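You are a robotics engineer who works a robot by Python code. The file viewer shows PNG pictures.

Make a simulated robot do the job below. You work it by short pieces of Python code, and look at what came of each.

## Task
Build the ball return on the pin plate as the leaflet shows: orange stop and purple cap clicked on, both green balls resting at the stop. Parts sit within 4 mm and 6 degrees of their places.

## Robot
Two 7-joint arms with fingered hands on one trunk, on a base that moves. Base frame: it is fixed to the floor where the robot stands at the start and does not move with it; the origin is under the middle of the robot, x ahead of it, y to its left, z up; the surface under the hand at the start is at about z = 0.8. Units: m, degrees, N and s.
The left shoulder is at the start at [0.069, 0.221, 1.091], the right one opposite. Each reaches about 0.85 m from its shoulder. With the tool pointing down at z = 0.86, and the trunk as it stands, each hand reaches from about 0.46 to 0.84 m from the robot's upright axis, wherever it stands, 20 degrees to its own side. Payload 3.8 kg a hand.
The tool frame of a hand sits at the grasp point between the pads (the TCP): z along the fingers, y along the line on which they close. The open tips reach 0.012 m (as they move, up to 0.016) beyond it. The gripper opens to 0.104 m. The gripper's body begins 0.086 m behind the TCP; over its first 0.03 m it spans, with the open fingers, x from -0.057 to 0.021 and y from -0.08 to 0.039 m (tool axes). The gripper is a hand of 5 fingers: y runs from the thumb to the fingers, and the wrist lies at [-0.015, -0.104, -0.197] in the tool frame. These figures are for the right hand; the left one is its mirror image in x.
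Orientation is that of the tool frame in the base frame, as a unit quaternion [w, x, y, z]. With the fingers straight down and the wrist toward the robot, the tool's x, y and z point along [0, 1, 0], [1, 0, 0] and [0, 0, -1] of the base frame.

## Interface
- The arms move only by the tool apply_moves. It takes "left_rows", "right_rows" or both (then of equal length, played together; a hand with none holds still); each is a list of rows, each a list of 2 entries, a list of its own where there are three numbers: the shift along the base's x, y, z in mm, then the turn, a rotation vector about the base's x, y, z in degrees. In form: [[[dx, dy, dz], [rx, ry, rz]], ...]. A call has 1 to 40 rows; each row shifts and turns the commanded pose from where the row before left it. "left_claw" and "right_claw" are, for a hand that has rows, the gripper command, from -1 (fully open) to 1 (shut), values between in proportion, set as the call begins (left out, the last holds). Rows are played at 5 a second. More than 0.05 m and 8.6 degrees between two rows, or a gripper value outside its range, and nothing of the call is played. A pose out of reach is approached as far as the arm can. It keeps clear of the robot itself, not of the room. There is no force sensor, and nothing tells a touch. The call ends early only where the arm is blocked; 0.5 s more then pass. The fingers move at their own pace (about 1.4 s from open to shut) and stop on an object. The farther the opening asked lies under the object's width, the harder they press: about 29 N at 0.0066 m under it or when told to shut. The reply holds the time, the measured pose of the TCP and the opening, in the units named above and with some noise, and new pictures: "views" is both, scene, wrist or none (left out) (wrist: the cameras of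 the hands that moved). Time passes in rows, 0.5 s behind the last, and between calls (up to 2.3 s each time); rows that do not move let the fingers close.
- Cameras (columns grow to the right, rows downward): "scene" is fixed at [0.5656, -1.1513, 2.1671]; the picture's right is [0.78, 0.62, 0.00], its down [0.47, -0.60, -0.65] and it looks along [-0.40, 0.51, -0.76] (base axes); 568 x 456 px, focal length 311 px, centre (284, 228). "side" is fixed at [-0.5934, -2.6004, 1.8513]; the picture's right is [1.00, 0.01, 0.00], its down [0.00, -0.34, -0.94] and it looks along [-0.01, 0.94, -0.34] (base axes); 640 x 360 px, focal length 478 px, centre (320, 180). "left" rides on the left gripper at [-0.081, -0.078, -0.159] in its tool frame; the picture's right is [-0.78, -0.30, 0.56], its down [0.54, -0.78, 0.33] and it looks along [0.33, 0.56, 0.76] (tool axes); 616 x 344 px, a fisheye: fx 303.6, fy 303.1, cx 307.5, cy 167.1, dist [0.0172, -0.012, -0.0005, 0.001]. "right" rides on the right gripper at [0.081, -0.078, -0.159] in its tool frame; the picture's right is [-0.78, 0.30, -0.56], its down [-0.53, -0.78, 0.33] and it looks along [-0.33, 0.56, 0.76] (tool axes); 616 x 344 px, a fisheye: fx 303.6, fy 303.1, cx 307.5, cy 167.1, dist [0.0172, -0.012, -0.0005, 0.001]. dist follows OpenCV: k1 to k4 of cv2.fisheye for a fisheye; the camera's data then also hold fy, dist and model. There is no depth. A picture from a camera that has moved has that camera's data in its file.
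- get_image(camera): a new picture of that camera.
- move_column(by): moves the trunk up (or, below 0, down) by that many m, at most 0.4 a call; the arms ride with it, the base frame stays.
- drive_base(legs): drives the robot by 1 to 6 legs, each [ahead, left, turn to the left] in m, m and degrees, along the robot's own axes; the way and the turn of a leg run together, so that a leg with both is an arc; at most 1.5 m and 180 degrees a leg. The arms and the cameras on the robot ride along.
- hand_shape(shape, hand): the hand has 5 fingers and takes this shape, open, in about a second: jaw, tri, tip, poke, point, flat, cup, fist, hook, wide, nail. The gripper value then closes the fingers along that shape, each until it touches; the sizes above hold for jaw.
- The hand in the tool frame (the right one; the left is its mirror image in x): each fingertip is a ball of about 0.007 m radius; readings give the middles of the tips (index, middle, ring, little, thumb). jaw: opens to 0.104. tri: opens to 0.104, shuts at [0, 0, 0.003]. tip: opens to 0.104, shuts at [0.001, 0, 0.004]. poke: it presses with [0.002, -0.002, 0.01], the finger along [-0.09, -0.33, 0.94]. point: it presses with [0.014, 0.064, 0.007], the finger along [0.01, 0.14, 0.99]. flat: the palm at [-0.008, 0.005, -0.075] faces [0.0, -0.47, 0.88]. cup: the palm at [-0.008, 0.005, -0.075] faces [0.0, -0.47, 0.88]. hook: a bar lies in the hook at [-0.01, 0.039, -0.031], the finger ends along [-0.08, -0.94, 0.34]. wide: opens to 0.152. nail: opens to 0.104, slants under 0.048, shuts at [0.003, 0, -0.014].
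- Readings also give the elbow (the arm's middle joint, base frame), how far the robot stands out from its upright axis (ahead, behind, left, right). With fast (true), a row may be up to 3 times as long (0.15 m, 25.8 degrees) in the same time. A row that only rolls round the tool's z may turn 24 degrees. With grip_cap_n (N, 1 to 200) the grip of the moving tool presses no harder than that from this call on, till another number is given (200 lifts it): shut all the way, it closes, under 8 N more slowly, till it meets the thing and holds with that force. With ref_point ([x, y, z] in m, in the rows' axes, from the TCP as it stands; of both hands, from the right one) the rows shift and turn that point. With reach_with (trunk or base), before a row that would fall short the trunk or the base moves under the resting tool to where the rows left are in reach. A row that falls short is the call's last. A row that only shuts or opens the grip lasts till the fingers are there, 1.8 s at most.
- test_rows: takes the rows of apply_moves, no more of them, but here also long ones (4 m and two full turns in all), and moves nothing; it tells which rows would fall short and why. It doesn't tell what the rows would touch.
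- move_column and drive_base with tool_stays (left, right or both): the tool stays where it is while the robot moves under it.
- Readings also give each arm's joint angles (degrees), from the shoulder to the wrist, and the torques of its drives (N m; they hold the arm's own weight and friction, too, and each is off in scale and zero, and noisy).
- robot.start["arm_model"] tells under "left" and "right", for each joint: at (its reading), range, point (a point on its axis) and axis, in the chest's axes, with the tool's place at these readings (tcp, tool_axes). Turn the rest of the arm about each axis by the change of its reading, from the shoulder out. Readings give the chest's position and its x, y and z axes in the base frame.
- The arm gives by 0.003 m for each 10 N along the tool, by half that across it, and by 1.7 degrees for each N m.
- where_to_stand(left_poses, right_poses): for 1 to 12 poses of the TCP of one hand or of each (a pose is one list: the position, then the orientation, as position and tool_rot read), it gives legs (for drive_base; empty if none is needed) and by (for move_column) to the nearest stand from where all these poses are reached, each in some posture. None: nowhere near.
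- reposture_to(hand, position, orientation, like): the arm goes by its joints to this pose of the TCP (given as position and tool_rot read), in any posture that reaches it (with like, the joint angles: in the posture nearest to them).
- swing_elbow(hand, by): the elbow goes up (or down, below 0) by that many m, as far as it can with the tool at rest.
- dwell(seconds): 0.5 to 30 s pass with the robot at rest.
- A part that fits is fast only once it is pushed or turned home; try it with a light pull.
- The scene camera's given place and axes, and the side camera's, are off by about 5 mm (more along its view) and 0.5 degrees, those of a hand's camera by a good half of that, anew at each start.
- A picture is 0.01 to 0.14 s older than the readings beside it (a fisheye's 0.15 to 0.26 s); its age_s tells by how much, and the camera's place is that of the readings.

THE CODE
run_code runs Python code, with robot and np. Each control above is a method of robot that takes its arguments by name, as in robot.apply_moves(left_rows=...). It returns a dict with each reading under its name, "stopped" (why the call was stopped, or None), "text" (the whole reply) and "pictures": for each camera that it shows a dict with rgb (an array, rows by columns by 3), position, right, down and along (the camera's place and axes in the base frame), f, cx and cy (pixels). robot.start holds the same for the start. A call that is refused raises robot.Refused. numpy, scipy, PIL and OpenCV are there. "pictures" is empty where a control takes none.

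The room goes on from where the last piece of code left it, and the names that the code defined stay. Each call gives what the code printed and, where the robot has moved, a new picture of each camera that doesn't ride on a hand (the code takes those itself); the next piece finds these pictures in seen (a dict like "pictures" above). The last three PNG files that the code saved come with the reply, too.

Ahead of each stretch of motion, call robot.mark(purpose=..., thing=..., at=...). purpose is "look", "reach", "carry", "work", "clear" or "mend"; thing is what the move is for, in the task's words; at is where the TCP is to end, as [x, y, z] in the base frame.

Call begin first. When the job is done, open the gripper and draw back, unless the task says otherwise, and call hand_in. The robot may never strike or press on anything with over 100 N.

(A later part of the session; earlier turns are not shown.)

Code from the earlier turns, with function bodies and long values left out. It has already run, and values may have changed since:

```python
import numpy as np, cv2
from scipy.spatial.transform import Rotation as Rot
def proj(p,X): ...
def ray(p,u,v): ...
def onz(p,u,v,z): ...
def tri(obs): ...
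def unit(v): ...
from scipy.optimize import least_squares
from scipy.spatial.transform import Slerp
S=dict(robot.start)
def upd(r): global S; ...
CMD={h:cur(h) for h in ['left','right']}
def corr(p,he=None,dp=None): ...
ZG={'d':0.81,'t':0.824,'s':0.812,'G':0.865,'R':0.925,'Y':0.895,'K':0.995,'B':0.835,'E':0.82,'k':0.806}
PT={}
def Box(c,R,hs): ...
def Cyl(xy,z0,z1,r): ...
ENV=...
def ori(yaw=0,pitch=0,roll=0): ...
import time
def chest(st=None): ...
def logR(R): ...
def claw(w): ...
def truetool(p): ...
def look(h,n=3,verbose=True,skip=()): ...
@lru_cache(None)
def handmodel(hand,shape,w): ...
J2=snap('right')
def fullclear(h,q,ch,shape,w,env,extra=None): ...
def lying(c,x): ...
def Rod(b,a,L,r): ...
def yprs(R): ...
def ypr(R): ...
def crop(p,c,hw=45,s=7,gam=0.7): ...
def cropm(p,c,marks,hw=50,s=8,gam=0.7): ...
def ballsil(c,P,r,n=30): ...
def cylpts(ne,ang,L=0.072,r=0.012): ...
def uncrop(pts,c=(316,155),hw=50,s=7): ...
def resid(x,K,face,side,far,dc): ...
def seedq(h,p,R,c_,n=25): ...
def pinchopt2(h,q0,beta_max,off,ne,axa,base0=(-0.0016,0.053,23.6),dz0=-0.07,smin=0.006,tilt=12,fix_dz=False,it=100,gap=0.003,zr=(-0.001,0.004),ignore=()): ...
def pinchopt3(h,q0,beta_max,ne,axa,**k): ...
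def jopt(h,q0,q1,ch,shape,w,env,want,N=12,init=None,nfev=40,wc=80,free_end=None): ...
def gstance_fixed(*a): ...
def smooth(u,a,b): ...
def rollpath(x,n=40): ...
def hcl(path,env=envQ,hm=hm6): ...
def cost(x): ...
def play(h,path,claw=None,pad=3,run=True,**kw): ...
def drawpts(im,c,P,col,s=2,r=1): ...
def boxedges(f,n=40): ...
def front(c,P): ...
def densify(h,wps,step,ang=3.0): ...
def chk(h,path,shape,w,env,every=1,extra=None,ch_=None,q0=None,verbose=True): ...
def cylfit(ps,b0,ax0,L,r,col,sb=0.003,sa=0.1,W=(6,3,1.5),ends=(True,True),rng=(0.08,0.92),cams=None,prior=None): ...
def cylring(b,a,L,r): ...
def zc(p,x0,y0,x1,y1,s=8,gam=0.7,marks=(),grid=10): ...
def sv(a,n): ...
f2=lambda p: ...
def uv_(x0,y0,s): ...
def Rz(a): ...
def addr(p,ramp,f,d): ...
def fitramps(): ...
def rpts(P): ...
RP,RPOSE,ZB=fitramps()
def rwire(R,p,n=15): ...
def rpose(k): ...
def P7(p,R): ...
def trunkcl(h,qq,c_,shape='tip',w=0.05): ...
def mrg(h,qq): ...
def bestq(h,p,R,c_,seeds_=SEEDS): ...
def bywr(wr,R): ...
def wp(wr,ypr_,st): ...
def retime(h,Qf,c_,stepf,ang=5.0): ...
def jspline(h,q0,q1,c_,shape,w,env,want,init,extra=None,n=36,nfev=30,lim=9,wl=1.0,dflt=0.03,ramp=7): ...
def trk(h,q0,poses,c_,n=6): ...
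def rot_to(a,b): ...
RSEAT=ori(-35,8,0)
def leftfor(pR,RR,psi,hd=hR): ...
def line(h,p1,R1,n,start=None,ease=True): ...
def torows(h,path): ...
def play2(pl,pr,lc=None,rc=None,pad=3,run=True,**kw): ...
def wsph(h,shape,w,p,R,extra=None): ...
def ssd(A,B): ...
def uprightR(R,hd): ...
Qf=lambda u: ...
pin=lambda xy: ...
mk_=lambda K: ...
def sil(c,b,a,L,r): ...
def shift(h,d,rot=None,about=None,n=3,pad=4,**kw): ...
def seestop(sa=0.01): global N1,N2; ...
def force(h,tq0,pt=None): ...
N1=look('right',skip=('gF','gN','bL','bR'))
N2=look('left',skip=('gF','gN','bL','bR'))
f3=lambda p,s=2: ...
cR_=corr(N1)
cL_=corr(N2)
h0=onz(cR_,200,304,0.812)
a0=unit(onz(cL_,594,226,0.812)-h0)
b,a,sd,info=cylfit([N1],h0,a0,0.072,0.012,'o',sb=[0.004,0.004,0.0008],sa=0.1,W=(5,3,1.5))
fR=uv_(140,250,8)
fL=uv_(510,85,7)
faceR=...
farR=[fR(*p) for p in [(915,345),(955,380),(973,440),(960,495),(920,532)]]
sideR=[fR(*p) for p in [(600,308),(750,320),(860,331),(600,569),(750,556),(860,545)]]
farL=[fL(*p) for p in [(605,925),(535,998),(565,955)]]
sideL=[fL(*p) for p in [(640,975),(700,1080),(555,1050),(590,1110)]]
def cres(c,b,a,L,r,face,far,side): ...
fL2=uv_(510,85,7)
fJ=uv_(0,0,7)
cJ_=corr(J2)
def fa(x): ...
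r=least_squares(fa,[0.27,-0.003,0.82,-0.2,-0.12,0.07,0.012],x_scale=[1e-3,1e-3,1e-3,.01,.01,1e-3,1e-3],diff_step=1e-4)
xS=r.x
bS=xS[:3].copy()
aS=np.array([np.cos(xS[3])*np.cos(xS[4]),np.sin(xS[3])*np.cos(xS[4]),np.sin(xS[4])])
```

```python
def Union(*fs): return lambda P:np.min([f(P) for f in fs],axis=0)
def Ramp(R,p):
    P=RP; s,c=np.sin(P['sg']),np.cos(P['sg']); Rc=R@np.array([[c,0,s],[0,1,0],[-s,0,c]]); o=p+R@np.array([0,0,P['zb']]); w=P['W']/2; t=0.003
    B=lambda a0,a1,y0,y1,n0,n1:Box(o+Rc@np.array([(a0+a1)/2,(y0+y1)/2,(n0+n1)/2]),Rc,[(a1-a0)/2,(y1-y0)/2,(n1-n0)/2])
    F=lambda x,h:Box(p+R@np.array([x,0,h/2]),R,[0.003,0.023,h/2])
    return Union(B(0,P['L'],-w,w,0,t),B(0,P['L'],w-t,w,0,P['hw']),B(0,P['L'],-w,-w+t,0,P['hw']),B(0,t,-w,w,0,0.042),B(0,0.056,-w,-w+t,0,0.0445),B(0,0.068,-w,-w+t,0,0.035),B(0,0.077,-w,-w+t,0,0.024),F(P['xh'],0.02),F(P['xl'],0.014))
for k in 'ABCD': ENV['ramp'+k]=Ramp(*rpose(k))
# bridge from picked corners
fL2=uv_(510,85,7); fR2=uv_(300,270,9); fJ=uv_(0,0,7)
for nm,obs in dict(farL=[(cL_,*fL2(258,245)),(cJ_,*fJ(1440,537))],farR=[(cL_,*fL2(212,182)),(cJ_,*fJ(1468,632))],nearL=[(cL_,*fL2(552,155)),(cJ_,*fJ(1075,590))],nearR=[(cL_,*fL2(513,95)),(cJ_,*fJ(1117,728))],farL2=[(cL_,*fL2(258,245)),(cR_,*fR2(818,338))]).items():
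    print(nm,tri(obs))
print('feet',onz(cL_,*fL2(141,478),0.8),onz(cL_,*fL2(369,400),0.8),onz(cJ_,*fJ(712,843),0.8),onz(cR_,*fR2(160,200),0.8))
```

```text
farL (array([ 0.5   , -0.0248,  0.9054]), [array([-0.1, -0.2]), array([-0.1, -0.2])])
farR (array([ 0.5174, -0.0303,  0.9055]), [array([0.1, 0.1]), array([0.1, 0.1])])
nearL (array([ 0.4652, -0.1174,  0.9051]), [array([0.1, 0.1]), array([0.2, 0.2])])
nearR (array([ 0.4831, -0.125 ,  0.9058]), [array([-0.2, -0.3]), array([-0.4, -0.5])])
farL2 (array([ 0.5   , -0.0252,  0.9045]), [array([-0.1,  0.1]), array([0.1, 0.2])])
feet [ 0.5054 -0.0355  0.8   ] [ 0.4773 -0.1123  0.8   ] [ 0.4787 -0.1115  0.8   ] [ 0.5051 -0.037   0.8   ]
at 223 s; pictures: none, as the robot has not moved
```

```python
BR=dict(c=np.array([0.4914,-0.0744]),a=np.radians(69.8))
def Bridge(c,a,z0):
    R=Rz(a); return Union(Box(np.r_[c,z0+0.100],R,[0.05,0.01,0.005]),Cyl(c+0.04*R[:2,0],z0,z0+0.1,0.01),Cyl(c-0.04*R[:2,0],z0,z0+0.1,0.01),Cyl(c,z0+0.1,z0+0.117,0.0045))
ENV['bridge']=Bridge(BR['c'],BR['a'],0.8)
cc_=np.array([PT['cFL'],PT['cFR'],PT['cNL'],[0.2448,0.0022]]).mean(0); print(cc_)
ENV['plate']=Box(np.r_[cc_,0.8047],Rz(np.radians(4.2)),[0.1432,0.145,0.0048])
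PINS=['yL','yR','rF','rN','kI','kO','o','brF','brN']
def setpins(): ENV['pins']=Union(*[Cyl(PT[k],0.809,0.8215,0.0047) for k in PINS])
setpins()
envS2={k:ENV[k] for k in ['bench','plate','pins','rampC','rampD','bridge','pbR','pbL','leaflet']}
topS=bS+aS*0.0705+np.array([0,-0.001,0]); dn=unit(bS-topS)   # toward the socket
side=unit(np.cross([0,0,1],dn)); upv=np.cross(dn,side)
res=[]
for h in('right','left'):
    hm=np.array(handmodel(h,'tip',0.031)); tipm=hm[:,2]>-0.012
    for sg in ((-1,) if h=='right' else (1,)):
      for s in (0.010,0.016,0.024,0.032):
        for tilt in (15,20,25,30,35,40,45):
          for pit in (-15,-10,-5,0,5,10,15):
            for ob in (-15,0,15):
              for dep in (0.0,0.002):
                y=sg*side; z=-upv
                R=np.c_[np.cross(y,z),y,z]
                R=Rot.from_rotvec(y*np.radians(tilt)*np.sign(np.cross(y,z)@dn)).as_matrix()@R
                R=Rot.from_rotvec(dn*np.radians(pit)).as_matrix()@Rot.from_rotvec(upv*np.radians(ob)).as_matrix()@R
                cpt=topS+dn*s+upv*dep; p=cpt-R[:,2]*0.003
                P=hm[:,:3]@R.T+p
                cl=[(f(P)-hm[:,3]+(0.004*tipm if k in('bench','plate') else 0)).min() for k,f in envS2.items()]
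                res.append((min(cl),h,s,tilt,pit,ob,dep,np.round(np.array(cl)*1000),p,R))
for h in('right','left'):
  for tilt in (15,20,25,30,35,40,45):
    rr=sorted([r_ for r_ in res if r_[1]==h and r_[3]==tilt],key=lambda r_:-r_[0]+r_[6]*0.6+abs(r_[5])*3e-5+r_[2]*0.02)[:2]
    for r_ in rr: print(round(r_[0]*1000,1),r_[1:8],ypr(r_[9]).round())
```

```text
[0.3754 0.1564]
7.2 ('right', 0.032, 15, -10, 0, 0.002, array([ 10.,   7.,  33.,   9.,   7.,  79.,  81., 160., 176.])) [76. 10. 20.]
5.4 ('right', 0.032, 15, -10, 0, 0.0, array([  8.,   5.,  33.,   7.,   6.,  79.,  80., 160., 176.])) [76. 10. 20.]
6.0 ('right', 0.032, 20, -5, 15, 0.002, array([ 11.,   6.,  27.,  15.,   6.,  47.,  75., 153., 173.])) [92.  6. 24.]
5.5 ('right', 0.032, 20, -5, 0, 0.002, array([ 12.,   6.,  33.,   6.,   9.,  65.,  79., 157., 169.])) [77.  5. 25.]
3.5 ('right', 0.032, 25, -5, 15, 0.0, array([  9.,   4.,  27.,   8.,   3.,  32.,  74., 153., 165.])) [92.  6. 29.]
4.6 ('right', 0.032, 25, -5, 15, 0.002, array([ 11.,   6.,  27.,  10.,   5.,  33.,  75., 153., 165.])) [92.  6. 29.]
4.2 ('right', 0.032, 30, 0, 15, 0.002, array([ 13.,   4.,  27.,   6.,   5.,  23.,  71., 150., 152.])) [92.  1. 35.]
2.2 ('right', 0.032, 30, 0, 15, 0.0, array([ 11.,   2.,  27.,   4.,   4.,  22.,  71., 150., 151.])) [92.  1. 35.]
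1.0 ('right', 0.032, 35, 5, 15, 0.002, array([ 10.,   1.,  26.,   1.,   6.,  12.,  68., 147., 135.])) [92. -3. 41.]
0.1 ('right', 0.024, 35, 5, 15, 0.002, array([ 10.,   0.,  34.,   0.,   3.,   6.,  72., 150., 128.])) [92. -3. 41.]
-6.9 ('right', 0.032, 40, 5, 15, 0.002, array([  5.,  -5.,  26.,  -7.,   5.,  -2.,  68., 147., 118.])) [92. -3. 46.]
-8.4 ('right', 0.032, 40, 5, 15, 0.0, array([  3.,  -7.,  26.,  -8.,   4.,  -4.,  68., 147., 117.])) [92. -3. 46.]
-11.7 ('right', 0.032, 45, -10, 0, 0.0, array([  6.,  -0.,  32., -12.,  -5.,   7.,  83., 163., 130.])) [76. 10. 50.]
-12.0 ('right', 0.024, 45, -10, 0, 0.0, array([  5.,   2.,  40., -12.,  -8.,   1.,  87., 166., 123.])) [76. 10. 50.]
3.5 ('left', 0.032, 15, -5, -15, 0.0, array([ 10.,   4.,  38.,   6.,   4.,  77.,  90., 169., 168.])) [-118.   -3.  -21.]
4.4 ('left', 0.032, 15, -5, -15, 0.002, array([ 12.,   6.,  39.,   7.,   4.,  78.,  90., 169., 169.])) [-118.   -3.  -21.]
0.0 ('left', 0.032, 20, 5, 15, 0.0, array([ 10.,   1.,  27.,   0.,   8.,  88.,  72., 140., 169.])) [-88.   3. -26.]
0.9 ('left', 0.032, 20, 10, 15, 0.002, array([ 10.,   1.,  27.,   2.,  11.,  89.,  68., 130., 163.])) [-87.   8. -28.]
-1.1 ('left', 0.032, 25, 10, 15, 0.0, array([  8.,  -1.,  26.,   0.,  10.,  86.,  68., 131., 147.])) [-87.   8. -33.]
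0.1 ('left', 0.032, 25, 10, 15, 0.002, array([ 10.,   1.,  27.,   0.,  10.,  85.,  69., 132., 148.])) [-87.   8. -33.]
-1.5 ('left', 0.032, 30, 10, 15, 0.0, array([  8.,  -1.,  26.,  -2.,   9.,  81.,  69., 134., 130.])) [-87.   8. -38.]
-0.9 ('left', 0.032, 30, 15, 15, 0.002, array([  9.,  -1.,  27.,  -0.,  11.,  81.,  66., 125., 122.])) [-86.  13. -39.]
-2.3 ('left', 0.032, 35, 10, 15, 0.0, array([  8.,  -1.,  26.,  -2.,   8.,  78.,  70., 137., 113.])) [-87.   8. -43.]
-2.9 ('left', 0.032, 35, 15, 15, 0.0, array([  7.,  -3.,  25.,  -2.,   9.,  78.,  67., 128., 105.])) [-86.  13. -44.]
-1.8 ('left', 0.032, 40, 10, 15, 0.0, array([  8.,  -1.,  26.,  -2.,   7.,  75.,  71., 139.,  97.])) [-87.   8. -48.]
-1.3 ('left', 0.032, 40, 15, 15, 0.002, array([  9.,  -1.,  25.,  -1.,   9.,  75.,  69., 132.,  90.])) [-86.  13. -49.]
-1.0 ('left', 0.032, 45, 5, 15, 0.0, array([  1.,   1.,  27.,  -1.,   2.,  72.,  75., 149.,  90.])) [-88.   3. -51.]
-1.1 ('left', 0.032, 45, 10, 15, 0.0, array([  2.,  -1.,  23.,  -0.,   5.,  73.,  72., 142.,  81.])) [-87.   8. -53.]
at 223 s; pictures: none, as the robot has not moved
```

```python
def stopgrasp(sg,s,tilt,pit,ob,dep):
    y=sg*side; z=-upv; R=np.c_[np.cross(y,z),y,z]
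    R=Rot.from_rotvec(y*np.radians(tilt)*np.sign(np.cross(y,z)@dn)).as_matrix()@R
    R=Rot.from_rotvec(dn*np.radians(pit)).as_matrix()@Rot.from_rotvec(upv*np.radians(ob)).as_matrix()@R
    return topS+dn*s+upv*dep-R[:,2]*0.003,R
hm=np.array(handmodel('right','tip',0.031)); tipm=hm[:,2]>-0.012; res=[]
for s in (0.010,0.014,0.02,0.026):
    for tilt in (25,30,35,40,45,50):
        for pit in (-15,-12,-8,-4,0):
            for ob in (-8,0,8):
                for dep in (0.0,):
                    p,R=stopgrasp(1,s,tilt,pit,ob,dep); P=hm[:,:3]@R.T+p
                    cl=[(f(P)-hm[:,3]+(0.004*tipm if k in('bench','plate') else 0)).min() for k,f in envS2.items()]
                    res.append((min(cl),s,tilt,pit,ob,np.round(np.array(cl)*1000),p,R))
ch=chest(); qR=np.array(S['right_joint angles'],float)
for tilt in (25,30,35,40,45,50):
    rr=sorted([r_ for r_ in res if r_[2]==tilt],key=lambda r_:-r_[0]+abs(r_[4])*1e-4+r_[1]*0.05)[:2]
    for r_ in rr:
        o=bestq('right',r_[6],r_[7],ch,[[80,30,-110,70,-20,-100,150],[60,40,-70,70,0,-100,-150],[90,20,-120,70,-30,-95,-160]])
        print(round(r_[0]*1000,1),r_[1:6],ypr(r_[7]).round(),None if o is None else (round(o[0]),o[1].round()))
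```

```text
1.6 (0.026, 25, 0, 0, array([ 11.,   2.,  38.,  12.,   2.,  37.,  86., 164.,  86.])) [-103.   -0.  -30.] (6, array([  69.,    5., -104.,   40.,   87., -109.,  136.]))
1.0 (0.026, 25, -4, 0, array([  9.,   3.,  38.,  12.,   1.,  31.,  88., 167.,  91.])) [-103.   -4.  -30.] (9, array([  70.,    9., -104.,   46.,   89., -106.,  137.]))
1.3 (0.026, 30, 0, -8, array([ 11.,   1.,  41.,   6.,   3.,   8.,  91., 170.,  68.])) [-111.    1.  -35.] (2, array([  65.,   -6.,  -93.,   13.,   78., -113.,  125.]))
0.3 (0.026, 30, 0, 0, array([ 11.,   2.,  38.,   6.,   0.,  32.,  87., 165.,  72.])) [-103.   -0.  -35.] (3, array([  66.,   -2.,  -99.,   24.,   81., -112.,  125.]))
-1.8 (0.026, 35, 0, 0, array([ 11.,   2.,  38.,  -1.,  -2.,  31.,  88., 166.,  58.])) [-103.   -0.  -40.] None
-1.2 (0.026, 35, -4, -8, array([  9.,   3.,  42.,  -1.,  -0.,   0.,  92., 171.,  58.])) [-111.   -3.  -41.] None
-5.4 (0.026, 40, 0, 0, array([ 11.,   2.,  38.,  -5.,  -4.,  32.,  88., 167.,  45.])) [-103.   -0.  -45.] None
-7.1 (0.026, 40, 0, 8, array([ 10.,   2.,  35.,  -7.,  -7.,  58.,  84., 162.,  51.])) [-95.  -1. -45.] None
-7.7 (0.026, 45, 0, 0, array([ 11.,   2.,  38.,  -8.,  -5.,  32.,  89., 168.,  33.])) [-103.    0.  -50.] None
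-10.1 (0.014, 45, 0, 0, array([ 10.,   1.,  46., -10.,  -7.,  32.,  95., 173.,  22.])) [-103.    0.  -50.] None
-10.1 (0.02, 50, 0, 0, array([ 10.,   1.,  44., -10.,  -8.,  29.,  92., 171.,  17.])) [-103.    0.  -55.] None
-9.0 (0.026, 50, 0, 8, array([ 11.,   2.,  35.,  -9.,  -8.,  53.,  86., 163.,  28.])) [-95.  -1. -55.] None
at 223 s; pictures: none, as the robot has not moved
```

```python
envS3={k:ENV[k] for k in ['bench','plate','pins','rampC','rampD','bridge','pbR','pbL','pgN','pgF']}
for s,tilt,pit,ob,dep in [(0.030,15,-10,0,0.0),(0.026,15,-10,0,0.0),(0.030,20,-8,5,0.0),(0.026,20,-8,5,0.0),(0.022,18,-10,4,0.0),(0.034,22,-7,5,0.0)]:
    p,R=stopgrasp(-1,s,tilt,pit,ob,dep); P=hm[:,:3]@R.T+p
    cl=np.array([(f(P)-hm[:,3]).min() for k,f in envS2.items()])
    hd=dict(b=R.T@(topS+dn*0.0705-p),ax=-R.T@dn,L=0.0705,r=0.012)
    o=bestq('right',p,R,ch,[[91,28,-126,118,20,-62,52],[42,37,-76,120,10,-73,9]])
    print((s,tilt,pit,ob),ypr(R).round(),p,(cl[:6]*1000).round(),o[1].round())
    for yaw in (70,85,100,115,130):
        Rs=uprightR(ori(yaw,0,-(90-tilt)),hd); ps=np.r_[PT['o'],ZG['d']]-Rs@hd['b']
        o=bestq('right',ps,Rs,ch,[[91,28,-126,118,20,-62,52],[42,37,-76,120,10,-73,-20]])
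        if o is None: print('    ',yaw,None); continue
        c2=fullclear('right',o[1],ch,'tip',0.024,envS3)
        print('    ',yaw,o[1].round(),'trunk',round(o[2]*1000),list(envS3)[c2.argmin()],round(c2.min()*1000),'cam',(ps+Rs@[0.085,-0.085,-0.17]).round(3))
```

```text
(0.03, 15, -10, 0) [76. 10. 20.] [ 0.3132 -0.0128  0.8176] [ 4.  1. 35.  6.  6. 77.] [ 33.  41. -51.  76. 105. -63. -62.]
     70 [ 30.  34. -91. 104. -56. -66.  23.] trunk 68 pbR -1 cam [0.102 0.059 0.813]
     85 [ 13.  41. -70. 108. -68. -37.  21.] trunk 83 pbR 3 cam [0.113 0.006 0.813]
     100 [ 36.  50. -93. 107. -79. -32.  45.] trunk 114 pbR 9 cam [ 0.137 -0.043  0.813]
     115 [  2.  43. -44. 102. -40.  16. -14.] trunk 146 pbR 14 cam [ 0.173 -0.083  0.813]
     130 [ 29.  51. -72.  94. -13.  29. -30.] trunk 195 bench -9 cam [ 0.218 -0.113  0.813]
(0.026, 15, -10, 0) [76. 10. 20.] [ 0.317  -0.0137  0.8172] [ 3.  1. 39.  6.  5. 73.] [ 34.  41. -51.  75. 105. -64. -62.]
     70 [ 30.  34. -91. 105. -55. -66.  23.] trunk 67 pbR 3 cam [0.102 0.059 0.817]
     85 [ 13.  41. -70. 108. -67. -37.  21.] trunk 82 pbR 6 cam [0.113 0.006 0.817]
     100 [ 37.  50. -93. 108. -78. -32.  45.] trunk 113 pbR 11 cam [ 0.137 -0.043  0.817]
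     115 [  2.  44. -45. 103. -40.  16. -14.] trunk 149 pbR 15 cam [ 0.173 -0.083  0.817]
     130 [ 29.  52. -72.  95. -12.  29. -30.] trunk 197 bench -5 cam [ 0.218 -0.113  0.817]
(0.03, 20, -8, 5) [81.  8. 25.] [ 0.3134 -0.0127  0.8175] [ 4.  1. 33.  5.  6. 55.] [  66.   41. -101.   67.  -37.   56.  104.]
     70 [ 34.  35. -92. 108. -44. -66.  17.] trunk 67 pbR -2 cam [0.099 0.058 0.837]
     85 [ 37.  44. -93. 111. -48. -48.  19.] trunk 82 pbR 2 cam [0.11  0.004 0.837]
     100 [ 14.  47. -64. 111. -48. -16.   2.] trunk 117 pbR 9 cam [ 0.135 -0.045  0.837]
     115 [ 18.  51. -64. 107. -25.   4. -19.] trunk 164 pbR 13 cam [ 0.171 -0.086  0.837]
     130 [ 43.  54. -88.  99.  -6.  20. -31.] trunk 210 bench 14 cam [ 0.217 -0.116  0.837]
(0.026, 20, -8, 5) [81.  8. 25.] [ 0.3173 -0.0135  0.8171] [ 4.  0. 37.  6.  3. 52.] [  66.   41. -101.   66.  -36.   57.  103.]
     70 [ 34.  35. -92. 109. -43. -67.  16.] trunk 66 pbR 2 cam [0.099 0.058 0.841]
     85 [ 17.  42. -71. 112. -48. -39.   5.] trunk 80 pbR 5 cam [0.11  0.004 0.841]
     100 [ 14.  48. -64. 112. -46. -17.   2.] trunk 116 pbR 10 cam [ 0.135 -0.045  0.841]
     115 [ 19.  52. -64. 107. -25.   3. -19.] trunk 163 pbR 14 cam [ 0.171 -0.086  0.841]
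     130 [ 44.  55. -89. 100.  -5.  20. -31.] trunk 209 pbR 18 cam [ 0.217 -0.116  0.841]
(0.022, 18, -10, 4) [80. 10. 23.] [ 0.3211 -0.0145  0.8168] [ 3.  1. 41.  5.  0. 56.] [  66.   42. -101.   68.  -34.   54.  100.]
     70 [ 33.  35. -92. 109. -46. -67.  17.] trunk 64 pbR 6 cam [0.1   0.058 0.837]
     85 [ 36.  44. -93. 112. -51. -49.  20.] trunk 79 pbR 8 cam [0.111 0.004 0.837]
     100 [ 11.  47. -61. 111. -55. -15.   7.] trunk 115 pbR 12 cam [ 0.136 -0.045  0.837]
     115 [ 14.  50. -58. 107. -31.   6. -16.] trunk 163 pbR 16 cam [ 0.172 -0.085  0.837]
     130 [ 40.  55. -83.  99.  -8.  22. -31.] trunk 210 bench 14 cam [ 0.218 -0.115  0.837]
(0.034, 22, -7, 5) [81.  7. 27.] [ 0.3097 -0.0117  0.8178] [ 5.  1. 29.  3.  7. 53.] [  66.   40. -102.   66.  -37.   58.  105.]
     70 [ 35.  35. -92. 108. -41. -66.  17.] trunk 69 pbR -5 cam [0.099 0.059 0.839]
     85 [ 17.  42. -71. 111. -46. -38.   5.] trunk 84 pbR 1 cam [0.11  0.005 0.839]
     100 [ 15.  48. -65. 111. -42. -17.  -1.] trunk 118 pbR 8 cam [ 0.134 -0.044  0.839]
     115 [ 23.  52. -68. 107. -20.   2. -21.] trunk 164 pbR 11 cam [ 0.171 -0.085  0.839]
     130 [ 47.  54. -92.  99.  -4.  19. -31.] trunk 211 pbR 14 cam [ 0.216 -0.116  0.839]
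at 223 s; pictures: none, as the robot has not moved
```

```python
res=[]
for s in (0.036,0.040,0.044,0.048):
    for tilt in (-25,-18,-10,0):
        for pit in (-10,-7,-4,0):
            for ob in (-5,0,5):
                p,R=stopgrasp(-1,s,tilt,pit,ob,0.0); P=hm[:,:3]@R.T+p
                cl=[(f(P)-hm[:,3]+(0.003*tipm if k in('bench','plate') else 0)).min() for k,f in envS2.items()]
                res.append((min(cl),s,tilt,pit,ob,np.round(np.array(cl)*1000),p,R))
res.sort(key=lambda r_:-r_[0]+abs(r_[4])*1e-4)
for r_ in res[:10]: print(round(r_[0]*1000,1),r_[1:6],ypr(r_[7]).round(),r_[6])
```

```text
5.9 (0.048, -25, -10, 0, array([  8.,   6.,  14.,  68.,   9., 163.,  71., 148., 232.])) [ 76.  10. -20.] [ 0.2937 -0.0083  0.8192]
5.9 (0.048, -18, -10, 0, array([  8.,   6.,  15.,  61.,   8., 156.,  72., 149., 224.])) [ 76.  10. -13.] [ 0.294  -0.0084  0.8193]
5.9 (0.048, -10, -10, 0, array([  8.,   6.,  16.,  55.,   6., 147.,  73., 151., 215.])) [76. 10. -5.] [ 0.2944 -0.0085  0.8194]
6.1 (0.048, -25, -10, 5, array([  8.,   6.,  12.,  70.,   7., 166.,  73., 150., 234.])) [ 81.  10. -21.] [ 0.2937 -0.0084  0.8192]
5.5 (0.044, -25, -10, 0, array([  8.,   6.,  17.,  64.,   7., 159.,  71., 149., 228.])) [ 76.  10. -20.] [ 0.2976 -0.0092  0.8189]
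5.5 (0.044, -18, -10, 0, array([  8.,   6.,  19.,  58.,   6., 152.,  72., 150., 220.])) [ 76.  10. -13.] [ 0.2979 -0.0093  0.819 ]
5.9 (0.048, -18, -10, 5, array([  8.,   6.,  13.,  64.,   6., 159.,  74., 150., 226.])) [ 81.  10. -14.] [ 0.294  -0.0085  0.8193]
5.7 (0.048, -25, -10, -5, array([  8.,   6.,  16.,  65.,  11., 160.,  70., 147., 230.])) [ 71.   9. -19.] [ 0.2937 -0.0082  0.8192]
5.7 (0.048, -18, -10, -5, array([  8.,   6.,  17.,  59.,  10., 153.,  71., 149., 222.])) [ 71.   9. -12.] [ 0.2941 -0.0083  0.8193]
5.7 (0.048, 0, -10, -5, array([  8.,   6.,  19.,  40.,   6., 129.,  75., 153., 203.])) [71.  9.  6.] [ 0.2949 -0.0086  0.8194]
at 223 s; pictures: none, as the robot has not moved
```

```python
ENV['stop']=Rod(topS,dn,0.0705,0.012)
pgS,RgS=stopgrasp(-1,0.042,-18,-10,-2,0.0); print(pgS,ypr(RgS))
pre=pgS+np.array([-0.002,0,0.030])
p0,R0s=CMD['right']; m_=(np.array([0.30,0.03,0.885]),Slerp([0,1],Rot.from_matrix([R0s,RgS]))(0.55).as_matrix())
path=line('right',*m_,4,ease=False)+line('right',pre,RgS,6,start=m_)
ok,CL,qq=chk('right',path,'tip',0.033,ENV,every=3)
ok2,CL2,_=chk('right',line('right',pgS,RgS,4,start=path[-1],ease=False),'tip',0.033,ENV,q0=qq)
tr=play('right',path,run=False,pad=0); print(tr['text'][:60])
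if ok and CL.min()>0.008 and 'every row' in tr['text']:
    robot.mark(purpose='mend',thing='orange stop',at=list(map(float,pre)))
    play('right',path,claw=claw(0.033),pad=5,grip_cap_n=11)
    N3=look('right',skip=('gF','gN','bL','bR')); c=corr(N3)
    im=f3(N3); drawpts(im,c,cylring(topS,dn,0.0705,0.012),(0,255,255)); drawpts(im,c,rwire(*rpose('D')),(255,0,0)); drawpts(im,c,rwire(*rpose('C')),(255,0,0)); sv(im,'a.png')
```

```text
[ 0.2999 -0.0097  0.8188] [ 74.1039   9.7644 -12.297 ]
0 True [  91.   33. -128.  120.   16.  -55.   52.] [0.3009 0.0604 0.8745] {}
3 True [  95.   48. -131.  122.   14.  -34.   49.] [0.3   0.03  0.885] {}
6 True [  92.   54. -132.  119.   10.  -20.   49.] [0.2989 0.0102 0.8669] {'stop': 26}
9 True [  88.   58. -131.  113.    7.   -6.   49.] [ 0.2979 -0.0097  0.8488] {'rampD': 19, 'stop': 16}
0 True [  86.   58. -129.  112.    6.   -6.   49.] [ 0.2984 -0.0097  0.8413] {'bench': 27, 'plate': 25, 'rampD': 15, 'pins': 29, 'stop': 10}
1 True [  84.   58. -128.  110.    5.   -6.   49.] [ 0.2989 -0.0097  0.8338] {'bench': 20, 'plate': 17, 'rampD': 12, 'pins': 26, 'stop': 7}
2 True [  81.   57. -126.  109.    5.   -6.   48.] [ 0.2994 -0.0097  0.8263] {'bench': 12, 'plate': 10, 'rampD': 8, 'pins': 23, 'stop': 4}
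3 True [  79.   57. -124.  108.    4.   -5.   48.] [ 0.2999 -0.0097  0.8188] {'bench': 5, 'plate': 2, 'rampD': 5, 'pins': 21, 'stop': 4}
every row is in reach
right fingertips at the last pose, as 
right t 226.2 pos [ 0.2996 -0.0084  0.8517] err mm [1.7 1.3 2.9] rot err [-0.4  0.2 -0.2] w 0.032 q [88.7, 58.0, -130.6, 113.3, 14.0, -7.1, 42.0] elbow [0.1177, -0.3536, 1.2404] tq [13.94, -1.55, 5.69, 1.63, 0.0, 0.69, -0.32] stopped None
   pnp ['yL', 'rN', 'kI', 'o', 'kO'] [-0.2   0.78  0.18 -0.12 -0.02  0.  ] res 0.55
at 226 s; pictures: scene, side, a.png
```

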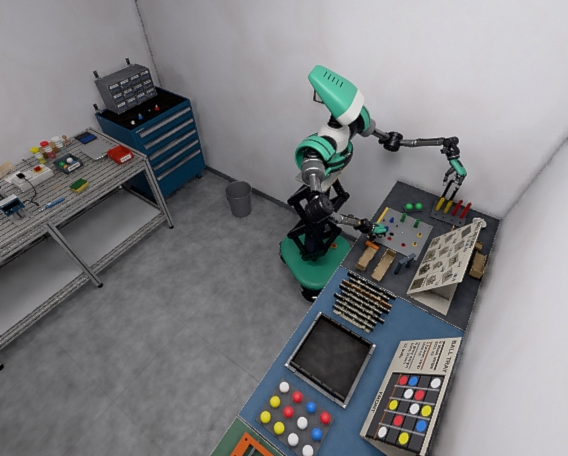

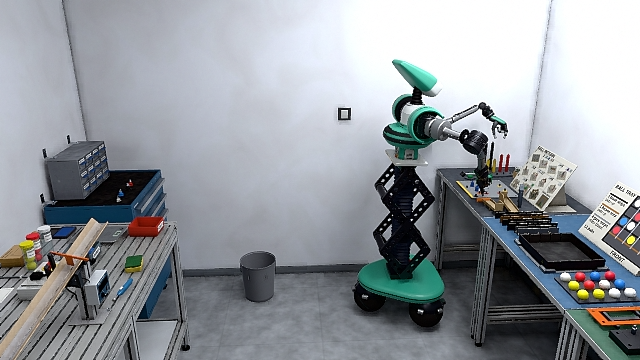

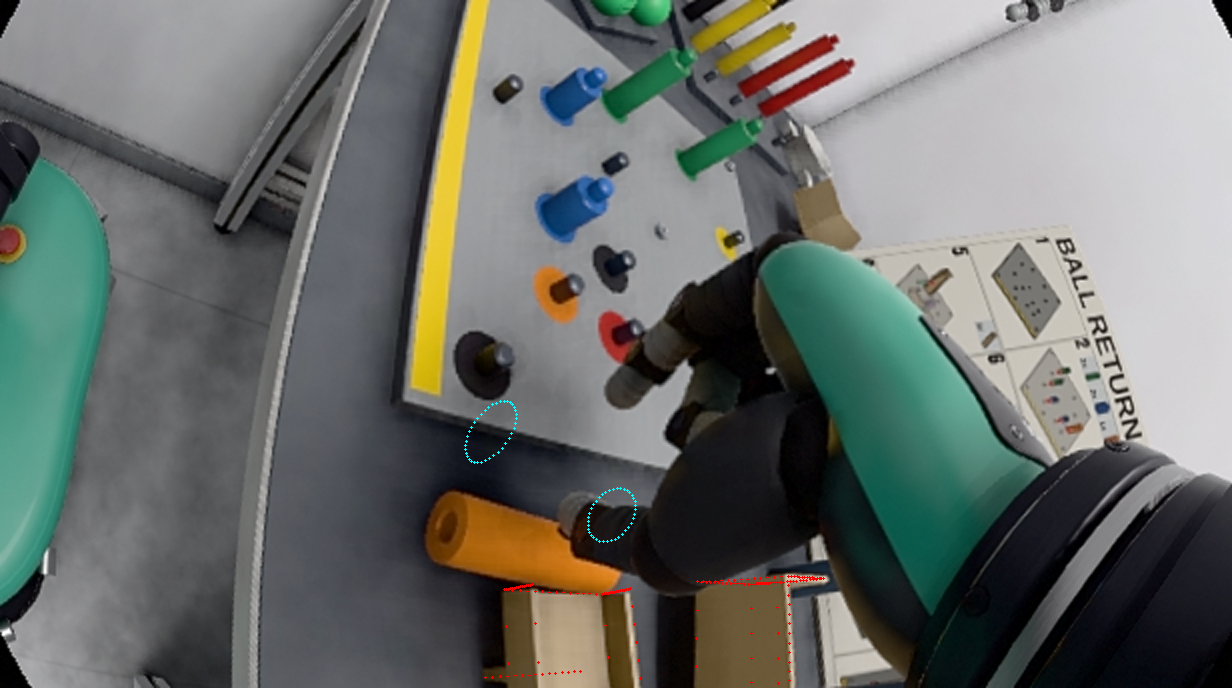

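```python
upd(robot.dwell(seconds=1.0))
N4=look('right',skip=('gF','gN','bL','bR')); c=corr(N4)
h0=onz(c,223,264,0.812); h1=onz(c,298,284,0.812); print(h0,h1)
sv(np.vstack([zc(N3,195,225,345,315,s=6),zc(N4,195,225,345,315,s=6)]),'a.png')
N5=look('left',skip=('gF','gN','bL','bR')); sv(zc(N5,540,170,616,280,s=6),'b.png')
```

```text
pnp ['yL', 'rN', 'kI', 'o', 'kO'] [-0.13  0.7   0.24 -0.12 -0.02  0.  ] res 0.48
[ 0.2635 -0.0377  0.812 ] [ 0.333  -0.0421  0.812 ]
   pnp ['yL', 'yR', 'rF', 'rN', 'kI', 'o', 'kO'] [ 1.15  0.01  0.26  0.03  0.06 -0.09] res 0.53
at 227 s; pictures: scene, side, a.png, b.png
```

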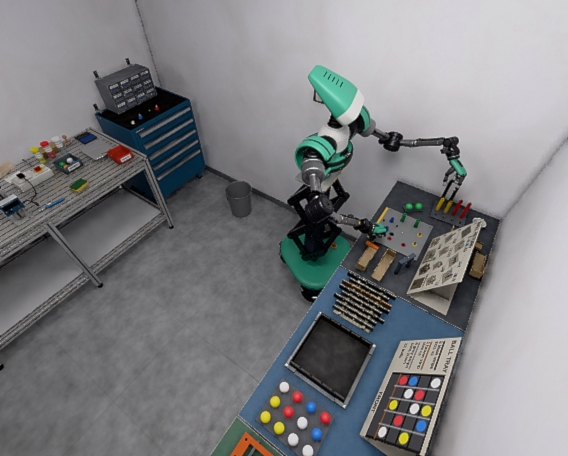

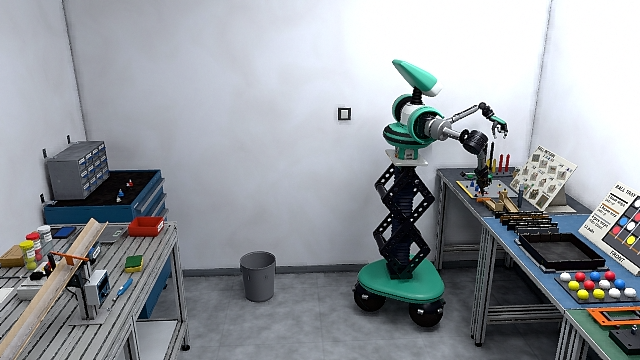

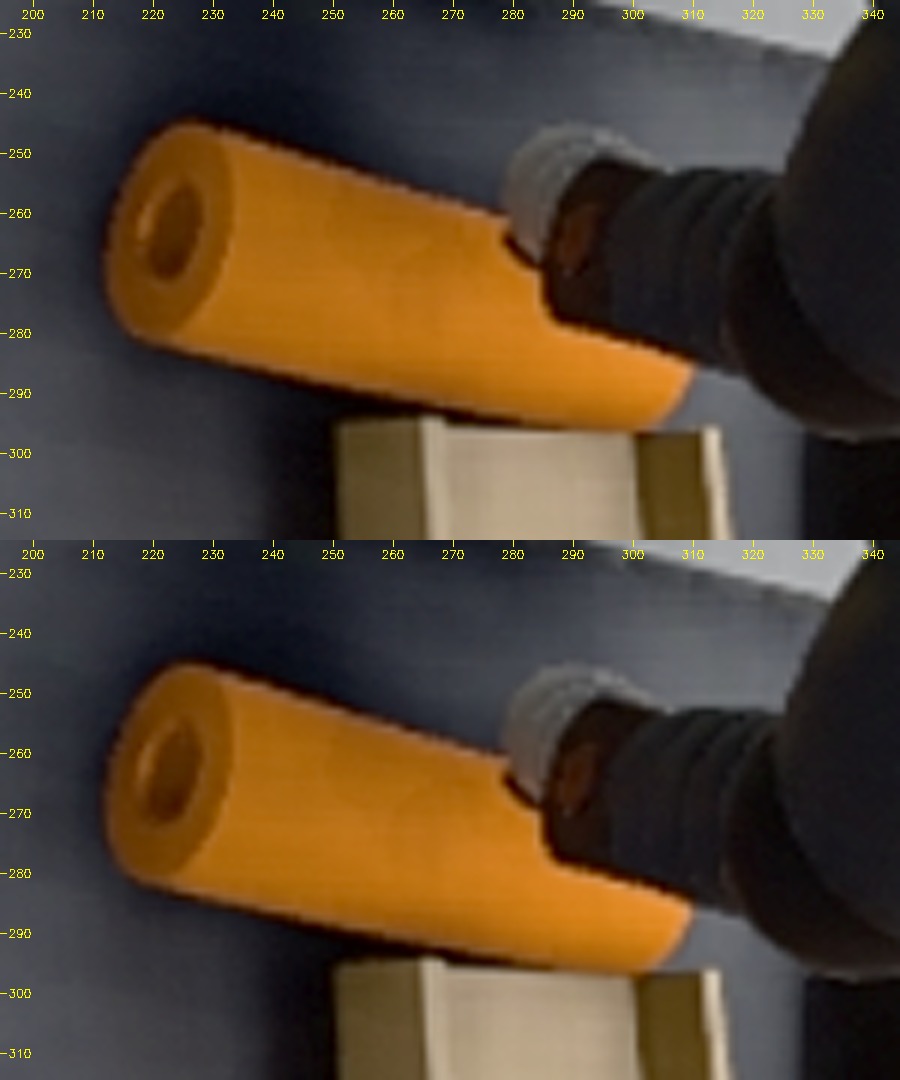

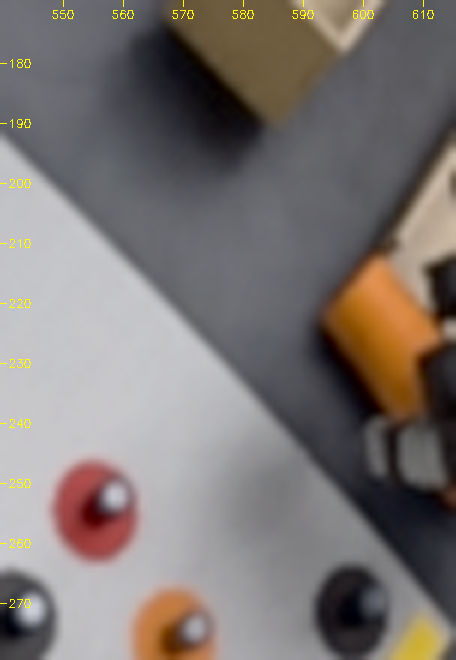

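```python
fR=uv_(195,225,6); c=corr(N4)
faceR=[fR(*p) for p in [(104,265),(112,200),(150,140),(192,121),(228,150),(236,200),(220,270),(175,338),(135,335)]]
sideR=[fR(*p) for p in [(300,152),(450,198),(250,364),(420,402)]]; farR=[fR(*p) for p in [(695,375),(680,405),(655,427)]]
def fa(x):
    b=np.array([x[0],x[1],x[5]+x[4]]); a=np.array([np.cos(x[2]),np.sin(x[2]),0])
    return np.r_[cres(c,b,a,x[3],x[4],faceR,farR,sideR)/0.4,(x[5]-0.8)/0.0007,(x[4]-0.012)/0.0004]
r=least_squares(fa,[0.2635,-0.0377,-0.06,0.07,0.012,0.8],x_scale=[1e-3,1e-3,.01,1e-3,1e-3,1e-3],diff_step=1e-4); print(r.x,np.sqrt(np.diag(np.linalg.inv(r.jac.T@r.jac))),np.round(r.fun,1))
xS=r.x; bS=np.array([xS[0],xS[1],xS[5]+xS[4]]); aS=np.array([np.cos(xS[2]),np.sin(xS[2]),0]); LS_=0.0705
addr(N4,'D',uv_(195,225,6),dict(Ll_o=(422,417),Ll_i=(443,417),Llb=(335,421),Lr_o=(720,429),Lr_i=(703,430),Lfr=(637,433)))
addr(N2,'C',uv_(510,85,7),dict(Etr=(613,655),Etl=(473,520),Ebr=(535,742),Ebl=(400,612),Ll_o=(675,250)))
addr(N2,'D',uv_(510,85,7),dict(Lrb=(638,903)))
RP,RPOSE,ZB=fitramps()
for k in 'ABCD': ENV['ramp'+k]=Ramp(*rpose(k))
topS=bS+aS*LS_; dn=-aS; side=unit(np.cross([0,0,1],dn)); upv=np.cross(dn,side)
ENV['stop']=Rod(topS,dn,LS_,0.012)
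envS2={k:ENV[k] for k in ['bench','plate','pins','rampC','rampD']}
hm=np.array(handmodel('right','tip',0.031)); tipm=hm[:,2]>-0.012; res=[]
for s in (0.056,0.059,0.062):
    for tilt in (-40,-30,-20):
        for pit in (-4,0,4):
            for ob in (-8,0):
                p,R=stopgrasp(-1,s,tilt,pit,ob,-0.001); P=hm[:,:3]@R.T+p
                cl=[(f(P)-hm[:,3]+(0.003*tipm if k in('bench','plate') else 0)).min() for k,f in envS2.items()]
                if pit==0: print((s,tilt,pit,ob),np.round(np.array(cl)*1000),ypr(R).round(),p)
```

```text
[ 0.2627 -0.0371 -0.0441  0.0721  0.0123  0.8001] [0.0004 0.0002 0.0059 0.0005 0.0001 0.0007] [-0.5 -1.7 -0.2  0.8 -0.4 -0.6  0.3 -1.3  1.2  0.2 -0.3  0.1  0.  -0.2 -0.8  0.5  0.1  0.7]
rms 0.7101657153036895 [('B', 'Etr', array([-1.7, -3. ])), ('B', 'Etr', array([-1.7, -0.6])), ('A', 'Rt_i', array([-1.6, -0.3])), ('A', 'Rt_o', array([-2., -0.])), ('A', 'Etl', array([-1.9, -0.4])), ('A', 'Ebl', array([1. , 2.8])), ('B', 'Lrb', array([-0.7, -1.9])), ('A', 'Etr', array([-2.8, -0.3]))]
{'L': (np.float64(175.4), np.float64(0.7)), 'W': (np.float64(48.2), np.float64(0.3)), 't': (np.float64(2.9), np.float64(0.3)), 'hw': (np.float64(14.5), np.float64(0.3)), 'he': (np.float64(43.5), np.float64(0.6)), 'lr': (np.float64(54.1), np.float64(0.8)), 'zb': (np.float64(24.9), np.float64(0.7)), 'sg': (np.float64(71.4), np.float64(3.8)), 'xh': (np.float64(66.6), np.float64(0.7)), 'xl': (np.float64(146.3), np.float64(0.7)), 'wf': (np.float64(23.1), np.float64(0.3)), 'lf': (np.float64(2.1), np.float64(0.3)), 'lr2': (np.float64(79.6), np.float64(0.7)), 'ye': (np.float64(20.6), np.float64(0.4)), 'he2': (np.float64(40.5), np.float64(0.6))} slope 4.088581205640216 zb 0.800233921164178
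A [0.5962 0.3074] 3.8939984678288924 [0.001  0.001  0.0036]
B [0.7939 0.0949] 93.7775752656405 [0.001  0.0013 0.0034]
C [ 0.4061 -0.0449] -88.46962962934968 [0.0012 0.0013 0.0049]
D [ 0.3201 -0.2285] 93.03995137518113 [0.0014 0.0012 0.0075]
(0.056, -40, 0, -8) [ 7.  8. 12. 94.  7.] [ 79.   0. -40.] [ 0.2752 -0.0374  0.8137]
(0.056, -40, 0, 0) [ 7.  8. 16. 98.  4.] [ 87.  -0. -40.] [ 0.2752 -0.0376  0.8137]
(0.056, -30, 0, -8) [ 6. 10. 13. 82.  7.] [ 79.   0. -30.] [ 0.2757 -0.0374  0.814 ]
(0.056, -30, 0, 0) [ 6. 10. 16. 87.  4.] [ 87.   0. -30.] [ 0.2756 -0.0376  0.814 ]
(0.056, -20, 0, -8) [ 6. 11. 15. 72.  7.] [ 79.  -0. -20.] [ 0.2761 -0.0375  0.8142]
(0.056, -20, 0, 0) [ 6. 11. 16. 77.  4.] [ 87.  -0. -20.] [ 0.2761 -0.0377  0.8142]
(0.059, -40, 0, -8) [ 7.  8. 13. 96. 10.] [ 79.   0. -40.] [ 0.2723 -0.0372  0.8137]
(0.059, -40, 0, 0) [  7.   8.  18. 101.   7.] [ 87.  -0. -40.] [ 0.2722 -0.0375  0.8137]
(0.059, -30, 0, -8) [ 6. 10. 14. 85. 10.] [ 79.   0. -30.] [ 0.2727 -0.0373  0.814 ]
(0.059, -30, 0, 0) [ 6. 10. 17. 90.  7.] [ 87.   0. -30.] [ 0.2726 -0.0375  0.814 ]
(0.059, -20, 0, -8) [ 6. 11. 15. 74. 10.] [ 79.  -0. -20.] [ 0.2731 -0.0374  0.8142]
(0.059, -20, 0, 0) [ 6. 11. 17. 80.  7.] [ 87.  -0. -20.] [ 0.2731 -0.0375  0.8142]
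(0.062, -40, 0, -8) [ 7.  8. 15. 99. 13.] [ 79.   0. -40.] [ 0.2693 -0.0371  0.8137]
(0.062, -40, 0, 0) [  7.   8.  19. 104.  10.] [ 87.  -0. -40.] [ 0.2692 -0.0374  0.8137]
(0.062, -30, 0, -8) [ 6.  9. 15. 88. 13.] [ 79.   0. -30.] [ 0.2697 -0.0372  0.814 ]
(0.062, -30, 0, 0) [ 6. 10. 18. 93. 10.] [ 87.   0. -30.] [ 0.2697 -0.0374  0.814 ]
(0.062, -20, 0, -8) [ 6. 10. 15. 77. 13.] [ 79.  -0. -20.] [ 0.2701 -0.0373  0.8142]
(0.062, -20, 0, 0) [ 6. 10. 18. 83. 10.] [ 87.  -0. -20.] [ 0.2701 -0.0374  0.8142]
at 227 s; pictures: none, as the robot has not moved
```

```python
LS_=0.072; topS=bS+aS*LS_; ENV['stop']=Rod(topS,dn,LS_,0.012)
ch=chest(); qR=np.array(S['right_joint angles'],float); qL=np.array(S['left_joint angles'],float)
def leftfor2(b,u,psi):
    RL=Rot.from_rotvec(u*np.radians(psi)).as_matrix()@rot_to(np.array([0,0,1.]),u)@RSEAT
    return b+u*0.062-RL[:,2]*0.003,RL
np.random.seed(2); out=[]
for tilt in (-22,-35):
    pgS,RgS=stopgrasp(-1,0.0605,tilt,0,-3,-0.0005); hd=dict(b=RgS.T@(bS-pgS),ax=RgS.T@aS,L=LS_,r=0.012)
    m,Qs=trk('right',qR,[(pgS+[0,0,0.03],RgS),(pgS,RgS),(pgS+[0,0,0.06],RgS)],ch,n=4); print(tilt,m,Qs[8].round(),Qs[-1].round())
    q_=Qs[-1]; t0=time.time(); cand=[]
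    while time.time()-t0<25:
        pR=np.array([np.random.uniform(.30,.45),np.random.uniform(-.02,.1),np.random.uniform(0.97,1.12)]); y_=(np.random.uniform(80,175),np.random.uniform(-25,25),np.random.uniform(-105,-45)); RR=ori(*y_)
        u=RR@hd['ax']
        if u[2]<0.3: continue
        mR,QR=trk('right',q_,[(pR,RR)],ch,n=8)
        if mR<15: continue
        psi=np.random.uniform(-30,30); pL,RL=leftfor2(pR+RR@hd['b'],u,psi)
        mL,QL=trk('left',qL,[(pL+u*0.04,RL),(np.array([0.3085,0.074,0.93]),RSEAT)],ch)
        if mL<0: continue
        hh=ssd(wsph('left','tip',0.036,pL,RL),wsph('right','tip',0.024,pR,RR)); ec=fullclear('right',QR[-1],ch,'tip',0.024,{k:ENV[k] for k in('bench','bridge','rampC','rampD','pgN','pgF','leaflet')}).min()
        if ec<0.03: continue
        cost_=np.abs(np.diff(QR,axis=0)).sum()+np.abs(np.diff(QL,axis=0)).sum()
        cand.append((min(mR,25)+min(mL,22)-cost_/25,pR,y_,psi,mR,mL,cost_,QR[-1],QL[6],u,hh))
    cand.sort(key=lambda c:-c[0]); print(len(cand))
    for c_ in cand[:4]: print(round(c_[0],1),c_[1],np.round(c_[2]),round(c_[3]),round(c_[4]),round(c_[5]),round(c_[6]),c_[7].round(),c_[8].round(),c_[9].round(2),round(c_[10]*1000))
```

```text
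-22 1.0 [  87.   58. -135.  115.    4.  -13.   34.] [ 105.   60. -146.  124.   17.  -14.   27.]
2
1.9 [0.4315 0.0932 1.0205] [ 120.   21. -103.] 4 16 23 894 [  45.   42.  -79.   86. -138.  -47.  113.] [ 74.  -0. -48.  63.  46. -91.  10.] [ 0.28 -0.19  0.94] 33
-2.1 [0.3904 0.0471 0.979 ] [ 83.  23. -91.] -18 15 12 737 [  54.   44. -105.  106.  -75.  -68.   58.] [ 76. -11. -52.  49.  54. -91.  -8.] [ 0.31 -0.36  0.88] 33
-35 15.616189829077229 [  68.   64. -119.  119.  -20.  -23.   38.] [  83.   69. -127.  128.   -5.  -24.   27.]
188
22.9 [0.4296 0.0962 1.0181] [112. -22. -90.] 13 16 29 374 [  74.   52. -103.  109.  -59.  -12.   24.] [ 54.  14. -25.  72.  66. -79.  15.] [0.4  0.54 0.74] 36
22.8 [0.4279 0.0792 0.9906] [126. -21. -73.] 19 17 29 404 [  85.   52. -110.  103.  -27.    8.    5.] [ 52.  10. -22.  60.  70. -77.  17.] [0.49 0.68 0.55] 35
22.0 [0.3733 0.0934 1.0442] [148.   1. -63.] 15 17 29 419 [  96.   49. -116.   94.   -5.   46.    5.] [ 38.  18. -15.  86.  78. -77.  23.] [0.43 0.77 0.47] 32
21.9 [0.3914 0.0123 1.0109] [156.   6. -65.] 13 18 29 459 [  88.   48. -113.   75.   -5.   71.   -2.] [ 34.  11. -20.  85.  71. -64.  19.] [0.35 0.79 0.5 ] 32
at 227 s; pictures: none, as the robot has not moved
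```

```python
pgS,RgS=stopgrasp(-1,0.0605,-33,0,-3,-0.0005); print(pgS,ypr(RgS))
def offs(h,pic):
    pT,RT=truetool(pic)[:2]; return pT-CMD[h][0], RT@CMD[h][1].T
dP,dR=offs('right',N4); print(dP*1000,np.degrees(logR(dR)))
pre=pgS+np.array([-0.002,0,0.017])
path=line('right',pre-dP+[0,0,0.010],RgS,7); path+=line('right',pre-dP,RgS,2,start=path[-1],ease=False)
ok,CL,qq=chk('right',[(p+dP,R) for p,R in path],'tip',0.033,ENV,every=2)
tr=play('right',path,run=False,pad=0); print(tr['text'][:60])
if ok and CL.min()>0.004 and 'every row' in tr['text']:
    robot.mark(purpose='mend',thing='orange stop',at=list(map(float,pgS)))
    play('right',path,pad=5)
    N6=look('right',skip=('gF','gN','bL','bR')); c=corr(N6); print(truetool(N6)[0],pre)
    sv(zc(N6,200,140,370,300,s=6,marks=[(proj(c,cylring(topS,dn,LS_,0.012)),(0,255,255)),(proj(c,rwire(*rpose('D'))),(255,0,0))]),'a.png')
```

```text
[ 0.2725 -0.0374  0.8144] [ 84.4753   0.     -33.    ]
[0.3628 1.1154 2.235 ] [-0.4563  0.1805 -0.1151]
0 True [  87.   59. -129.  114.   12.   -8.   41.] [ 0.2956 -0.0113  0.8501] {'rampD': 19, 'stop': 12}
2 True [  84.   62. -127.  118.    5.  -14.   37.] [ 0.2869 -0.0204  0.8471] {'plate': 29, 'rampD': 11, 'pins': 28, 'stop': 11}
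4 True [  80.   65. -126.  121.   -4.  -19.   34.] [ 0.2771 -0.0306  0.8437] {'plate': 27, 'rampD': 10, 'pins': 27, 'stop': 13}
6 True [  77.   66. -125.  123.  -10.  -22.   32.] [ 0.2705 -0.0374  0.8414] {'plate': 27, 'rampD': 13, 'pins': 29, 'stop': 16}
8 True [  74.   65. -124.  122.  -12.  -22.   34.] [ 0.2705 -0.0374  0.8314] {'bench': 21, 'plate': 19, 'rampD': 10, 'pins': 23, 'stop': 9}
every row is in reach
right fingertips at the last pose, as 
right t 230.1 pos [ 0.2702 -0.0362  0.8325] err mm [0.  2.3 3.4] rot err [ 0.2  0.2 -0.3] w 0.032 q [74.1, 65.0, -123.1, 121.4, -11.6, -22.4, 33.9] elbow [0.0824, -0.3768, 1.2086] tq [11.6, 0.18, 4.87, 2.97, -0.28, 0.41, -0.31] stopped None
   pnp ['kI', 'o', 'kO'] [ 0.17 -0.98 -0.02  0.06  0.02  0.02] res 0.53
[ 0.2706 -0.037   0.831 ] [ 0.2705 -0.0374  0.8314]
at 230 s; pictures: scene, side, a.png
```

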